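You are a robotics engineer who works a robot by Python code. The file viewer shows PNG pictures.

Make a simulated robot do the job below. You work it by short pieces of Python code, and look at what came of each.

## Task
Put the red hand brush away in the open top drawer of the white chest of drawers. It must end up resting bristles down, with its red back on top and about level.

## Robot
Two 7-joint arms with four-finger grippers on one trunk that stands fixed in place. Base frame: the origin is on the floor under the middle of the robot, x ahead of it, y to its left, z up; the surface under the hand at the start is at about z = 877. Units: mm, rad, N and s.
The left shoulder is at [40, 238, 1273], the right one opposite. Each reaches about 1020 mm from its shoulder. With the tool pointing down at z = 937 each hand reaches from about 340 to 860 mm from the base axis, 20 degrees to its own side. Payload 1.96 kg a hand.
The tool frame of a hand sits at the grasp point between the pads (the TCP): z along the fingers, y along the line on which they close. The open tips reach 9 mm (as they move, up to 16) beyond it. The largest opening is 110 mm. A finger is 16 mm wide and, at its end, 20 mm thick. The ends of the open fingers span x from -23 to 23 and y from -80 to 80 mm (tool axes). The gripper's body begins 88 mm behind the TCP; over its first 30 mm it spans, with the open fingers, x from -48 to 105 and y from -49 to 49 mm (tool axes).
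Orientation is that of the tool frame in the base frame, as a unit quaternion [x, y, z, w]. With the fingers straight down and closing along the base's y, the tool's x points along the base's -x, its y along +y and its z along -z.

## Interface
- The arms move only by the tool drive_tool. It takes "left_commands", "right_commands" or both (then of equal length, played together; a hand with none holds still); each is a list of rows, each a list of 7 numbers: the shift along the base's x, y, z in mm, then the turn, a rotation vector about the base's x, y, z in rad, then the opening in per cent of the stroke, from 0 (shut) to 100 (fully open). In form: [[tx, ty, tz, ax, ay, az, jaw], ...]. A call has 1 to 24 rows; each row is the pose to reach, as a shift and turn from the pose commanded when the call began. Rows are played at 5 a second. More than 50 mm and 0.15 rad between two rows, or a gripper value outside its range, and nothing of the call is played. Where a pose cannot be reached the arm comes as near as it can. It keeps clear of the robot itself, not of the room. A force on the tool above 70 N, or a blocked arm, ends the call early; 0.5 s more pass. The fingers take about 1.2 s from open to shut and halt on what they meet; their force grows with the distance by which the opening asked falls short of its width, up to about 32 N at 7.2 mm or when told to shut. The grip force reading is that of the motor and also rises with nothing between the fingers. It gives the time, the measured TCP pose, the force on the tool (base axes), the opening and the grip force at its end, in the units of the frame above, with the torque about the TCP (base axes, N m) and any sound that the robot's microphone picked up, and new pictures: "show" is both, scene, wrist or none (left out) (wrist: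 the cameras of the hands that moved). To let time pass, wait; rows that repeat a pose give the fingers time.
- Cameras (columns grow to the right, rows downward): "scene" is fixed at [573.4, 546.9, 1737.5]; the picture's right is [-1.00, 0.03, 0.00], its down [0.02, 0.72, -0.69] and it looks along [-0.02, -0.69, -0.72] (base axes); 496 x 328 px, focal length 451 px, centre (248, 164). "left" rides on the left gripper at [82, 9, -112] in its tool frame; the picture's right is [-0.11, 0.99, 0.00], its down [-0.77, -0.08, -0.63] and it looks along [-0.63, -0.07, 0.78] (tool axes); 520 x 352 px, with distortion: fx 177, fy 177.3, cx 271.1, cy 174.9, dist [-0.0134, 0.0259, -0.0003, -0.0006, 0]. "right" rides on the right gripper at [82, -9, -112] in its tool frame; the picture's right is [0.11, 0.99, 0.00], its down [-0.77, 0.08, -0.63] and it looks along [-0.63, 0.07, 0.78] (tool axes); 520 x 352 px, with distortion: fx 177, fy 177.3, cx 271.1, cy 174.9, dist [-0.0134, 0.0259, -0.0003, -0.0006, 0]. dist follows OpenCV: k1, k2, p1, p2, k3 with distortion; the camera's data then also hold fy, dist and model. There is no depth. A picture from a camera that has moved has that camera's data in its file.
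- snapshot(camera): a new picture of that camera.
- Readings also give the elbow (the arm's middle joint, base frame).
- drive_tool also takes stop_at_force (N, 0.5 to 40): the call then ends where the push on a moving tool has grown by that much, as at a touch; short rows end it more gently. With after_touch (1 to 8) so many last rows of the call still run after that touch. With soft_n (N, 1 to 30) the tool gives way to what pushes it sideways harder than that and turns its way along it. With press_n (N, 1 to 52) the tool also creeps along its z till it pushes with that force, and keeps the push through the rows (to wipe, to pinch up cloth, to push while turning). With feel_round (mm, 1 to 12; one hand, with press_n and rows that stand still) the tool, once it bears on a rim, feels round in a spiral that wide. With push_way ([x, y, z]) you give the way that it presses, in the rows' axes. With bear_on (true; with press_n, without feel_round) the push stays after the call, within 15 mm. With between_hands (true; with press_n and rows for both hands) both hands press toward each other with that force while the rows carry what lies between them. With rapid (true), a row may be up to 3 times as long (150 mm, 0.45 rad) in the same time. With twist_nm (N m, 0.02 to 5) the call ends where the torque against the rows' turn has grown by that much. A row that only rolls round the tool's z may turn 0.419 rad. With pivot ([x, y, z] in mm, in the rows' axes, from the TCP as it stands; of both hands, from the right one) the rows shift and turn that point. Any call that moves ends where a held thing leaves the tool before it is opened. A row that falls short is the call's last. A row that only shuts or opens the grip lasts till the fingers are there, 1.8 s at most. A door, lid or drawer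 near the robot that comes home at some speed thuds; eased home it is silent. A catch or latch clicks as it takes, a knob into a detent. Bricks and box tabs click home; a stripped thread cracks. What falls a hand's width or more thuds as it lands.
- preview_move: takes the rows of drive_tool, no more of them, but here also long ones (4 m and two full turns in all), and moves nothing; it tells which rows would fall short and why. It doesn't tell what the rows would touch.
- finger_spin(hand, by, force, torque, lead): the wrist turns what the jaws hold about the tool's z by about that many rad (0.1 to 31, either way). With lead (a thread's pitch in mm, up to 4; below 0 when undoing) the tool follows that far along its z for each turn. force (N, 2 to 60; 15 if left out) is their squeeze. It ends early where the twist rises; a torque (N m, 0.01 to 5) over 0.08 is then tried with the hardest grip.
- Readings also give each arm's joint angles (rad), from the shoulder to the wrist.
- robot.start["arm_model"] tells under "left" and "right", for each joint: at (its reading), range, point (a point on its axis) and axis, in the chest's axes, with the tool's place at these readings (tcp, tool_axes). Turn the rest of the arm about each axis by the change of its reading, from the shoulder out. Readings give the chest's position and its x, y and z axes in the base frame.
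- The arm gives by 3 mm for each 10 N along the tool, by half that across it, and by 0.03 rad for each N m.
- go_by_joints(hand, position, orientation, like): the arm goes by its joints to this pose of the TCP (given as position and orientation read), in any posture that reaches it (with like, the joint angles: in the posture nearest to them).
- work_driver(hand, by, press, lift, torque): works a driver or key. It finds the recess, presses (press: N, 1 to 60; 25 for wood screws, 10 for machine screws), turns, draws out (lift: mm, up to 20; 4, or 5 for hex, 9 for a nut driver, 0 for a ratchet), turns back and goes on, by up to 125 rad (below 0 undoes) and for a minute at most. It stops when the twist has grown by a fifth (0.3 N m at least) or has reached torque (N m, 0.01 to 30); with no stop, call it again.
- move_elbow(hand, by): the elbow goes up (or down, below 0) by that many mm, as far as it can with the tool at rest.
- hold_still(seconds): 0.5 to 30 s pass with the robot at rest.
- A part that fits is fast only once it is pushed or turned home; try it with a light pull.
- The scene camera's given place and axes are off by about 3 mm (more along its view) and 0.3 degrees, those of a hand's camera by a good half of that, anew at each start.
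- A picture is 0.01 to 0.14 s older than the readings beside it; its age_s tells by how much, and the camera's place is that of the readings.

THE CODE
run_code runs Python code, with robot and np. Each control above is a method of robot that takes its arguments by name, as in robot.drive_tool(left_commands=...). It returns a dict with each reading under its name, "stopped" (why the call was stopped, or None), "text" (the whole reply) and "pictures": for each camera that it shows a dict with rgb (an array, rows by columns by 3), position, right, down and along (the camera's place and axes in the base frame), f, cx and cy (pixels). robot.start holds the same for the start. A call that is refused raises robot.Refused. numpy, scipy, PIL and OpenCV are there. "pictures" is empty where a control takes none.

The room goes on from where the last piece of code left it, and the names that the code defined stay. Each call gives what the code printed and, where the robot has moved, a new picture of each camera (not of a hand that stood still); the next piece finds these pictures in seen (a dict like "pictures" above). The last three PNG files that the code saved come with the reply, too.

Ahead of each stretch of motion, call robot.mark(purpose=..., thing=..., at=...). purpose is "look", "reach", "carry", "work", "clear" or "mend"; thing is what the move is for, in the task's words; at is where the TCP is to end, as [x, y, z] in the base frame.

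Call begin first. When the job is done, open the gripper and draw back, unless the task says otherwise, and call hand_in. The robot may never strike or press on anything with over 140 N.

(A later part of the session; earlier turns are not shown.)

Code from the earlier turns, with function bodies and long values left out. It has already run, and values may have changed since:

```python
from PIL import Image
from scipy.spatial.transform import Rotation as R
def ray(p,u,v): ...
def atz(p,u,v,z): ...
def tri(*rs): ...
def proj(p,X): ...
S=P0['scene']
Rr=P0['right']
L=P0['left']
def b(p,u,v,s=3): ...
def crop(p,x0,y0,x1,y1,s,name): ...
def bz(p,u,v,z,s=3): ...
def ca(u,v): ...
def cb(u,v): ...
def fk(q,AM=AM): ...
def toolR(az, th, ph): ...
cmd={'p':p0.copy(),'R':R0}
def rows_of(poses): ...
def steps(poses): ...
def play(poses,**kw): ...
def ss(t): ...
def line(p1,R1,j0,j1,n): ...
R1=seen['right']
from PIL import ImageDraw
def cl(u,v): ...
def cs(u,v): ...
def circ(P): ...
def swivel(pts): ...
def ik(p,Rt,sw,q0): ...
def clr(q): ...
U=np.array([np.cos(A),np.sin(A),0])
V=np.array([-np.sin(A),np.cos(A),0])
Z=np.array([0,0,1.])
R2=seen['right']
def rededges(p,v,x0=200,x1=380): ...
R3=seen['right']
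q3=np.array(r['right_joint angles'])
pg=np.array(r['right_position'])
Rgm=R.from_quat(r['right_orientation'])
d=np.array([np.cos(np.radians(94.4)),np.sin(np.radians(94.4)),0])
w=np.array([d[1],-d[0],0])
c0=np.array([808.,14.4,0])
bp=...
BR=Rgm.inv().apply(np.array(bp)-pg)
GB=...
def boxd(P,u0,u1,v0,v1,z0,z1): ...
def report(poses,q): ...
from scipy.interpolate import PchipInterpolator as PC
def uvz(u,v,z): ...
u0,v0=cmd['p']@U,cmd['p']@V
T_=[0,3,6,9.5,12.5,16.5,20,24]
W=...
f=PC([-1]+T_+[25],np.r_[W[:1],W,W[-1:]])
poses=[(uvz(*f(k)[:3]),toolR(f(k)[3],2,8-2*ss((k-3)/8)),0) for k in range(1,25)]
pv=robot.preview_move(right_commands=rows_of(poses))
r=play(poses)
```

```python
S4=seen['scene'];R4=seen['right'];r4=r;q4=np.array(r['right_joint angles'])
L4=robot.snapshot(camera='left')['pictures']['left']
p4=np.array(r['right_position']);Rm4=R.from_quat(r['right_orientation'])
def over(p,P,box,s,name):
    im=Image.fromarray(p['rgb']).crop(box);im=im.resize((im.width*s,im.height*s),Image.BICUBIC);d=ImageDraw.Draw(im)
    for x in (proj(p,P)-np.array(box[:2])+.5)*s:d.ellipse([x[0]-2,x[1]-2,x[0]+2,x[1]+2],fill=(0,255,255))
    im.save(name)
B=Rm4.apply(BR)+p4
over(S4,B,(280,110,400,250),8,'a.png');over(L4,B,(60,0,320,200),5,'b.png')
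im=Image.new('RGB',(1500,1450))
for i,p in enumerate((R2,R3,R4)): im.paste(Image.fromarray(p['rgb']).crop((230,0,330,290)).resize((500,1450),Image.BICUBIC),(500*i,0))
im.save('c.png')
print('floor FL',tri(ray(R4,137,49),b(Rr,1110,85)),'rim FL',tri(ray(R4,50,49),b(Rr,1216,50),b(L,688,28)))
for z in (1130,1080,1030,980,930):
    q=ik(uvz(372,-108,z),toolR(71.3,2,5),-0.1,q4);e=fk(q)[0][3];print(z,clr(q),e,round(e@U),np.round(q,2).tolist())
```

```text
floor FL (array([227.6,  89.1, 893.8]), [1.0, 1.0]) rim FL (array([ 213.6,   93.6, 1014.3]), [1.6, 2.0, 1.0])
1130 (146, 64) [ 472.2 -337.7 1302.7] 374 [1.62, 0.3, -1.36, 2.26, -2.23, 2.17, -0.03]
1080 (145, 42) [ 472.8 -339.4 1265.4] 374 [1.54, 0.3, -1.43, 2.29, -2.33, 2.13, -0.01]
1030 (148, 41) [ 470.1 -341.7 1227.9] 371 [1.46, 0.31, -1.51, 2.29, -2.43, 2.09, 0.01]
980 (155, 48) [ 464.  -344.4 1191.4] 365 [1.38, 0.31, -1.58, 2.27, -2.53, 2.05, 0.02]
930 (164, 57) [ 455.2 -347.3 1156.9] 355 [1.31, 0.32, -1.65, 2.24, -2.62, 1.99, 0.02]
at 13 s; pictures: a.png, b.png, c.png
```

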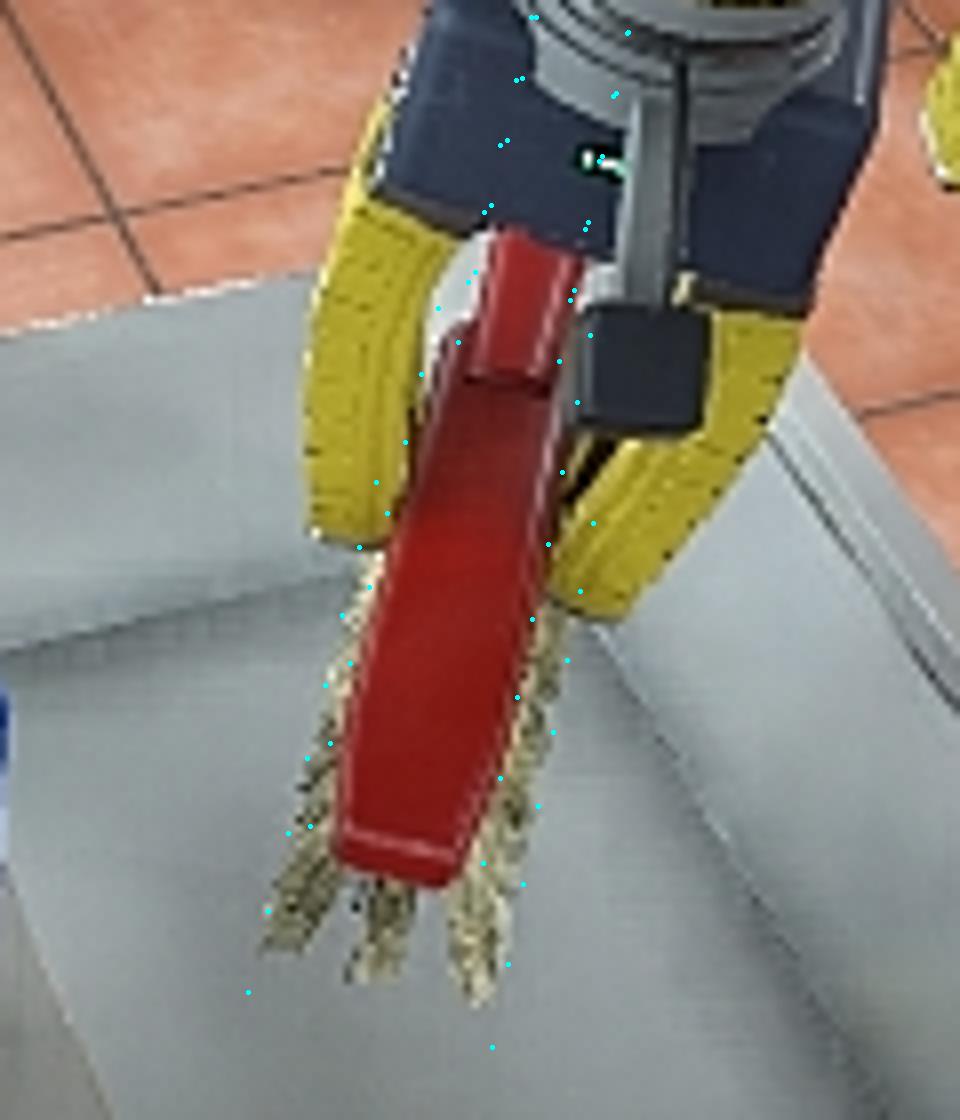

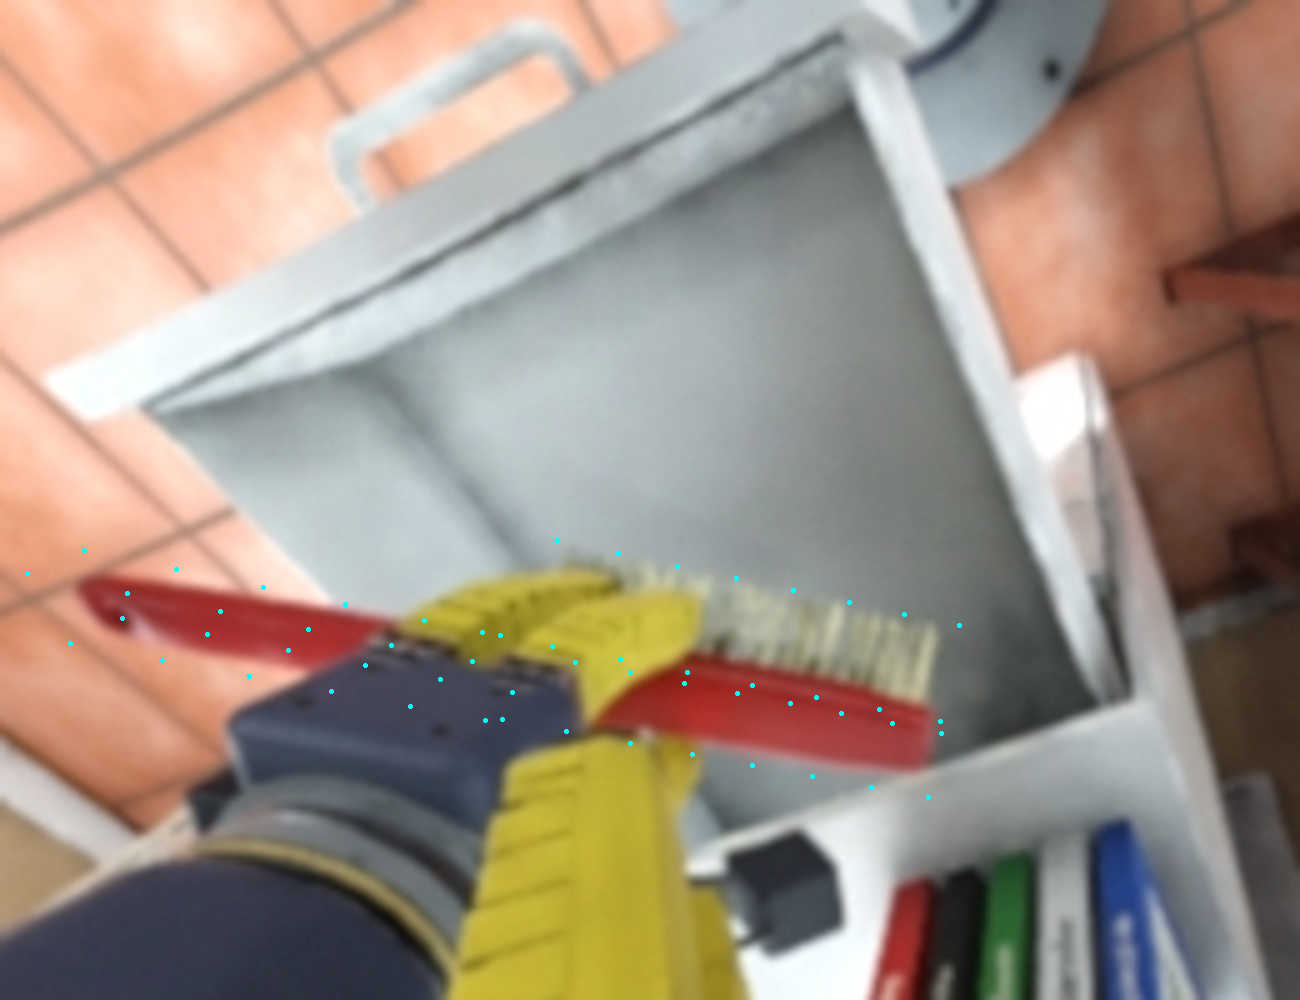

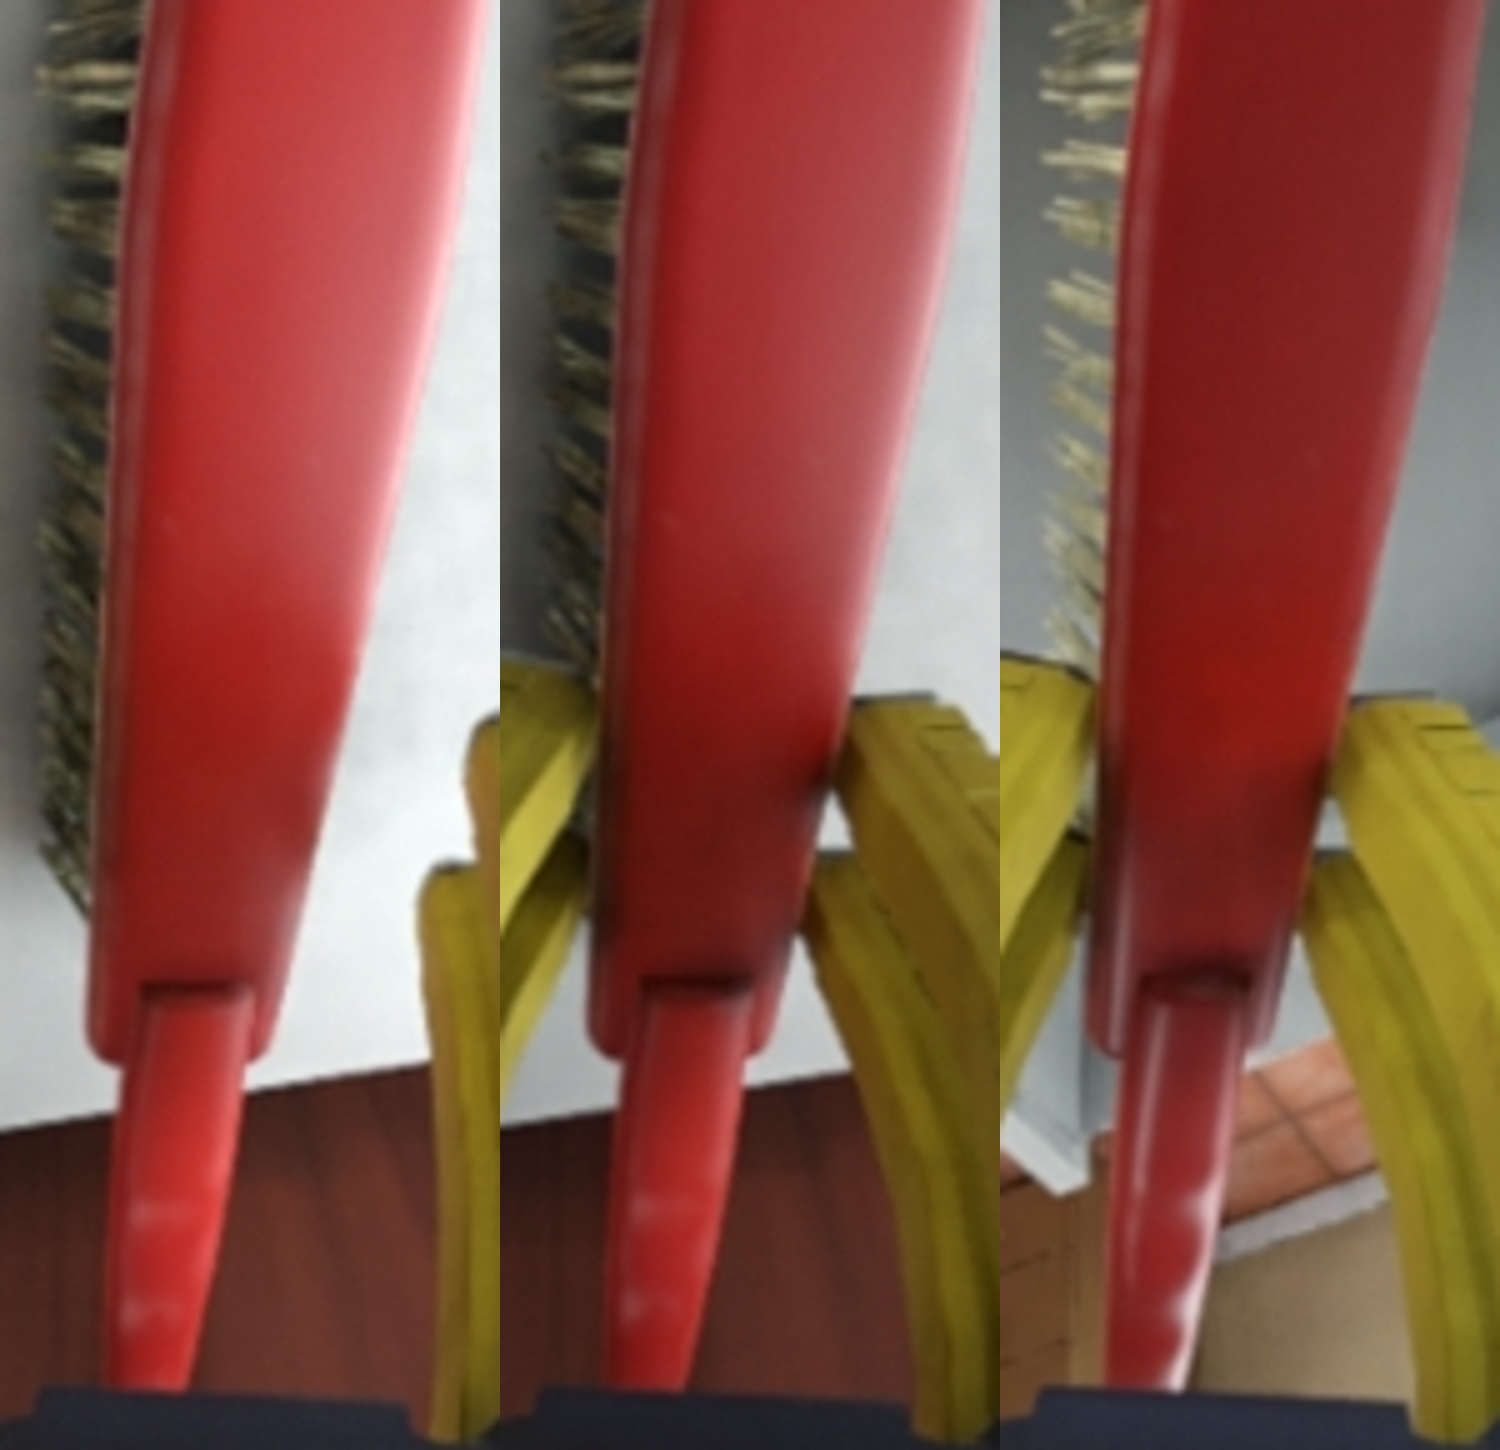

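```python
Rp=toolR(71.3,2,7.5)
poses=line(uvz(372,-108,962),Rp,0,0,9)
pv=robot.preview_move(right_commands=rows_of(poses+[(uvz(372,-108,922),Rp,0)]));print(pv['text'],steps(poses))
if 'every row' in pv['text']:
    robot.mark(purpose='carry',thing='red hand brush',at=[float(x) for x in uvz(372,-108,932)])
    r=play(poses)
    if r['stopped'] is None and 'leant' not in r['text'] and np.linalg.norm(r['right_force'])<6:
        r=play([(uvz(372,-108,962-3*k),Rp,0) for k in range(1,14)],stop_at_force=4)
```

```text
every row is in reach (np.float64(27.884773662551424), 0.004345367067722524)
clock: 14.8
left_position: [331.1, 154.9, 1320.4]
left_orientation: [0.001, 1.0, 0.0, -0.001]
left_force: [0.1, 0.9, 0.0]
left_ft_torque: [-0.03, 0.03, 0.03]
left_width: 110.0
left_grasp_force: 0.1
left_joint angles: [1.878, 0.588, -0.995, 2.246, -1.857, 2.515, -2.265]
left_elbow: [402.6, 459.8, 1407.2]
right_position: [386.7, -12.5, 962.8]
right_orientation: [0.81, 0.582, 0.053, 0.043]
right_force: [-0.5, -0.8, -1.8]
right_ft_torque: [0.0, 0.02, 0.04]
right_width: 32.8
right_grasp_force: 34.1
right_joint angles: [1.361, 0.304, -1.627, 2.281, -2.616, 2.059, 0.028]
right_elbow: [464.0, -337.2, 1179.7]
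right joints allow a turn about the tool's z of: [3.142, -4.014]
chest position: [0.6, -0.8, 1272.5]
chest axes: [[1.0, 0.0, 0.0], [0.0, 1.0, -0.0001], [0.0, 0.0001, 1.0]]
clock: 17.7
left_position: [331.1, 154.8, 1320.4]
left_orientation: [0.001, 1.0, 0.0, -0.001]
left_force: [-0.9, 0.5, 0.1]
left_ft_torque: [-0.03, 0.03, 0.0]
left_width: 110.0
left_grasp_force: 0.0
left_joint angles: [1.878, 0.588, -0.995, 2.246, -1.857, 2.515, -2.265]
left_elbow: [402.6, 459.8, 1407.2]
right_position: [386.8, -12.5, 932.9]
right_orientation: [0.809, 0.583, 0.053, 0.042]
right_force: [0.3, 0.0, 0.2]
right_ft_torque: [0.03, 0.01, -0.02]
right_width: 32.8
right_grasp_force: 34.1
right_joint angles: [1.353, 0.305, -1.709, 2.258, -2.623, 1.963, 0.08]
right_elbow: [458.4, -338.2, 1174.9]
right joints allow a turn about the tool's z of: [3.142, -4.014]
chest position: [0.6, -0.9, 1272.5]
chest axes: [[1.0, 0.0, 0.0], [0.0, 1.0, 0.0], [0.0, 0.0, 1.0]]
stopped in row 12 (right hand): the force on the tool changed by as much as was asked; the commanded pose now lies on the row's line, as far along as the tool got
at 18 s; pictures: scene, right
```

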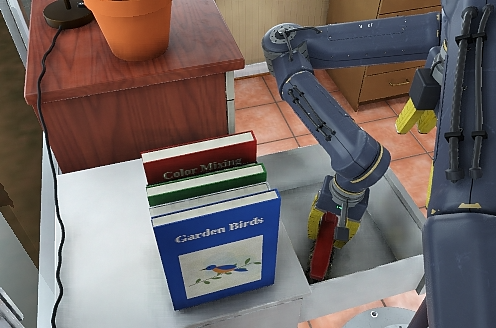

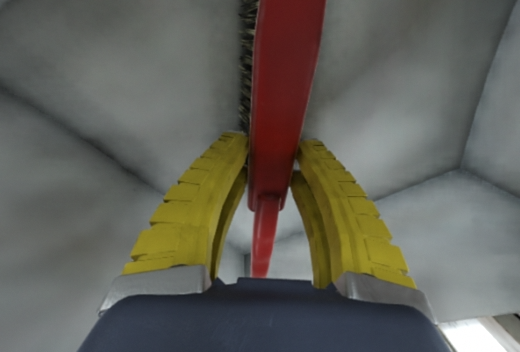

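```python
end=uvz(365,-150,1150)
robot.mark(purpose='clear',thing='red hand brush',at=[float(x) for x in end])
r=play([(cmd['p'],cmd['R'],70)])
if r['right_width']>65:
    s=cmd['p'].copy();dd=end-s;n=11
    poses=[(s+dd*np.array([ss((k/n-.3)/.7),ss((k/n-.3)/.7),ss(k/n)]),cmd['R'],70) for k in range(1,n+1)]
    q=np.array(r['right_joint angles'])
    cl_=[clr(ik(p,Rt,-0.15,q)) for p,Rt,_ in poses];print(cl_)
    if min(c[1] for c in cl_)>25: r=play(poses)
```

```text
clock: 18.7
left_position: [331.1, 154.8, 1320.4]
left_orientation: [0.001, 1.0, 0.0, -0.001]
left_force: [0.8, 0.4, -0.3]
left_mean force: [0.08, -0.09, -0.06]
left_ft_torque: [-0.02, 0.01, 0.03]
left_width: 110.0
left_grasp_force: 0.1
left_joint angles: [1.878, 0.588, -0.995, 2.246, -1.857, 2.515, -2.265]
left_elbow: [402.6, 459.8, 1407.2]
right_position: [386.4, -12.4, 933.0]
right_orientation: [0.809, 0.583, 0.053, 0.042]
right_force: [0.2, 0.4, 0.3]
right_mean force: [0.05, -0.29, -0.36]
right_ft_torque: [-0.01, 0.02, 0.02]
right_width: 78.2
right_grasp_force: 1.6
right_joint angles: [1.353, 0.305, -1.709, 2.258, -2.625, 1.963, 0.08]
right_elbow: [458.4, -338.2, 1174.9]
right joints allow a turn about the tool's z of: [3.142, -4.014]
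chest position: [0.6, -0.9, 1272.5]
chest axes: [[1.0, 0.0, 0.0], [0.0, 1.0, 0.0], [0.0, 0.0, 1.0]]
[(166, 58), (163, 55), (158, 50), (153, 45), (150, 43), (150, 43), (152, 46), (155, 56), (160, 68), (163, 78), (165, 81)]
clock: 21.2
left_position: [331.1, 154.8, 1320.4]
left_orientation: [0.001, 1.0, 0.0, -0.001]
left_force: [-0.5, 0.4, -0.5]
left_ft_torque: [0.02, -0.02, 0.01]
left_width: 110.0
left_grasp_force: 0.0
left_joint angles: [1.878, 0.59, -0.995, 2.246, -1.855, 2.515, -2.265]
left_elbow: [402.6, 459.8, 1407.2]
right_position: [389.5, -54.7, 1151.0]
right_orientation: [0.81, 0.583, 0.053, 0.041]
right_force: [0.3, 0.8, -0.1]
right_ft_torque: [0.0, 0.03, 0.01]
right_width: 78.2
right_grasp_force: 2.1
right_joint angles: [1.695, 0.403, -1.363, 2.328, -2.182, 2.147, -0.058]
right_elbow: [455.3, -382.7, 1331.3]
right joints allow a turn about the tool's z of: [3.491, -3.142]
chest position: [0.6, -0.9, 1272.5]
chest axes: [[1.0, 0.0, 0.0], [0.0, 1.0, 0.0], [0.0, 0.0, 1.0]]
at 21 s; pictures: scene, right
```

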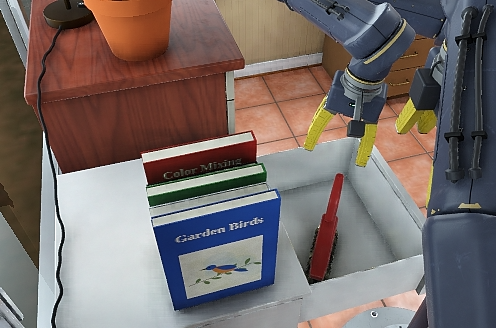

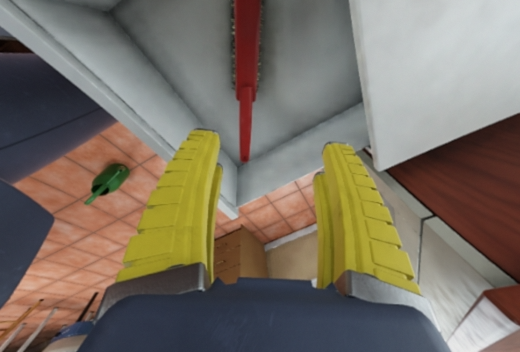

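```python
S5=robot.snapshot(camera='scene')['pictures']['scene'];L5=robot.snapshot(camera='left')['pictures']['left'];R5=seen['right']
# model of a perfectly level brush on the drawer floor
lev=R.from_rotvec(Z*np.radians(71.3-94.7)).apply(np.array(bp)-np.array([808,14.4,1055]))+np.array([387,-12.5,877])
over(S5,lev,(280,160,380,300),8,'a.png');over(L5,lev,(100,40,300,190),6,'b.png')
print('tip',tri(ray(S5,339.5,173.5),ray(R5,244.5,161.5)),'level would be z',877+1123-1055)
im=Image.new('RGB',(992,1312+656));im.paste(Image.fromarray(S['rgb']).resize((992,656),Image.BICUBIC),(0,0));im.paste(Image.fromarray(S5['rgb']).resize((992,656),Image.BICUBIC),(0,656))
im.paste(Image.fromarray(np.clip(abs(S5['rgb'].astype(int)-S['rgb'])*3,0,255).astype(np.uint8)).resize((992,656)),(0,1312));im.save('c.png')
```

```text
tip (array([ 333.4, -171.5,  943.9]), [1.4, 1.4]) level would be z 945
at 21 s; pictures: a.png, b.png, c.png
```

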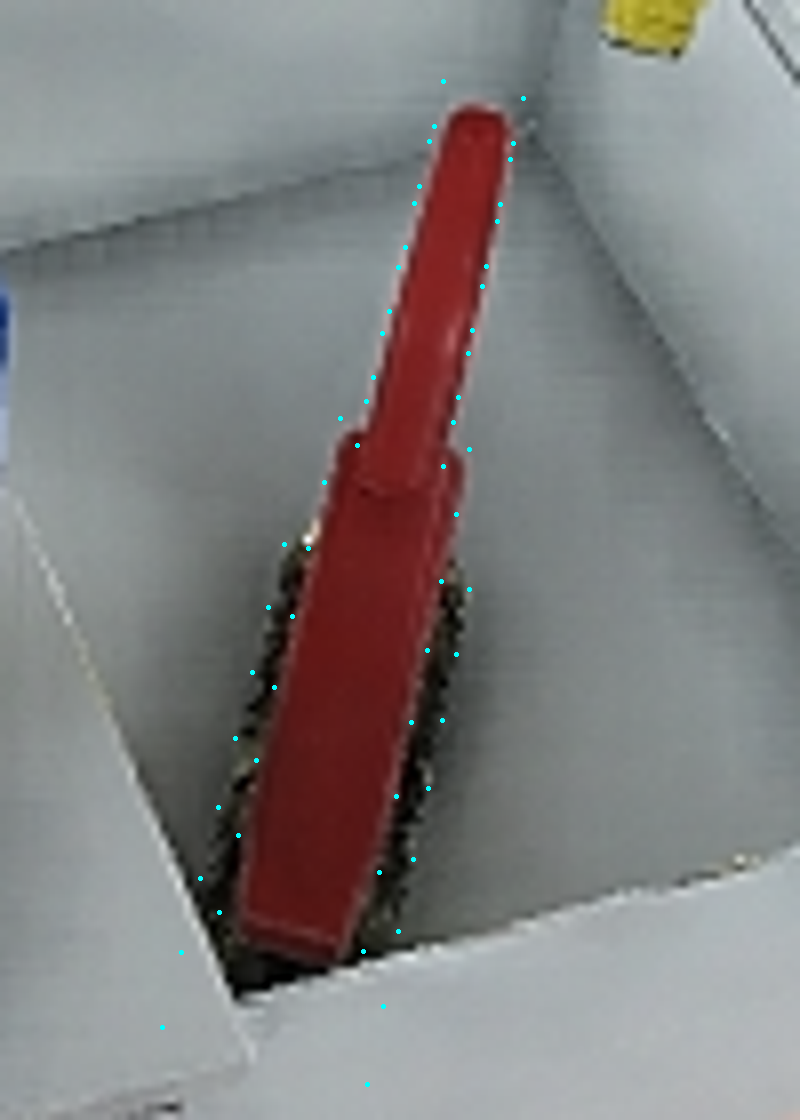

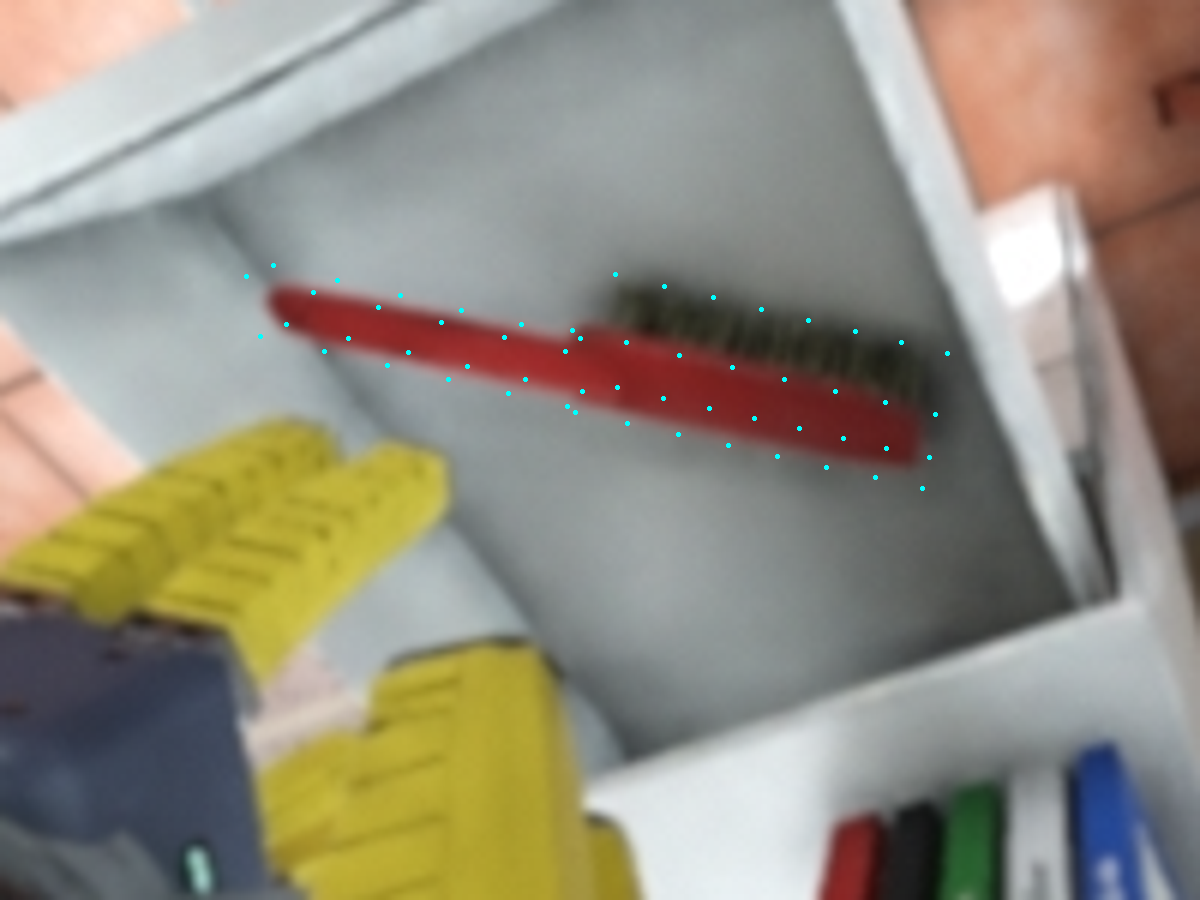

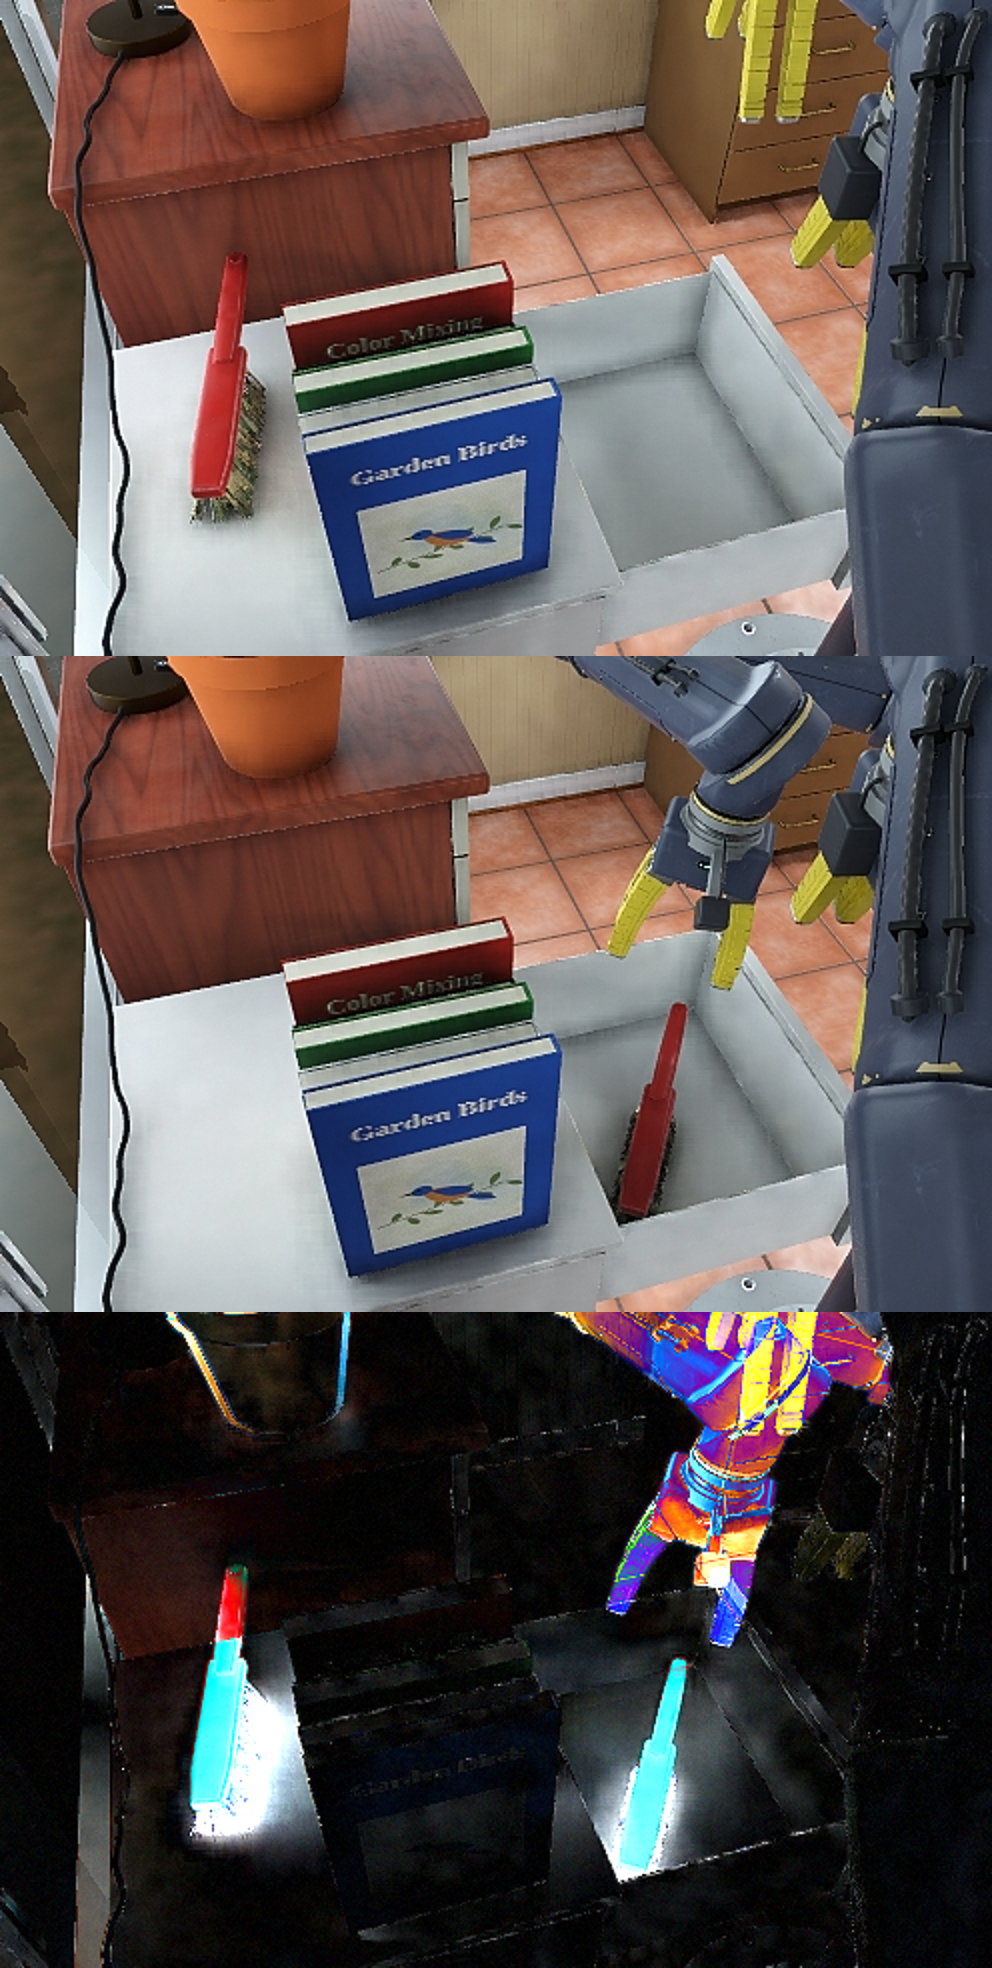

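Request:
hand_in()

```text
Handed in.
```

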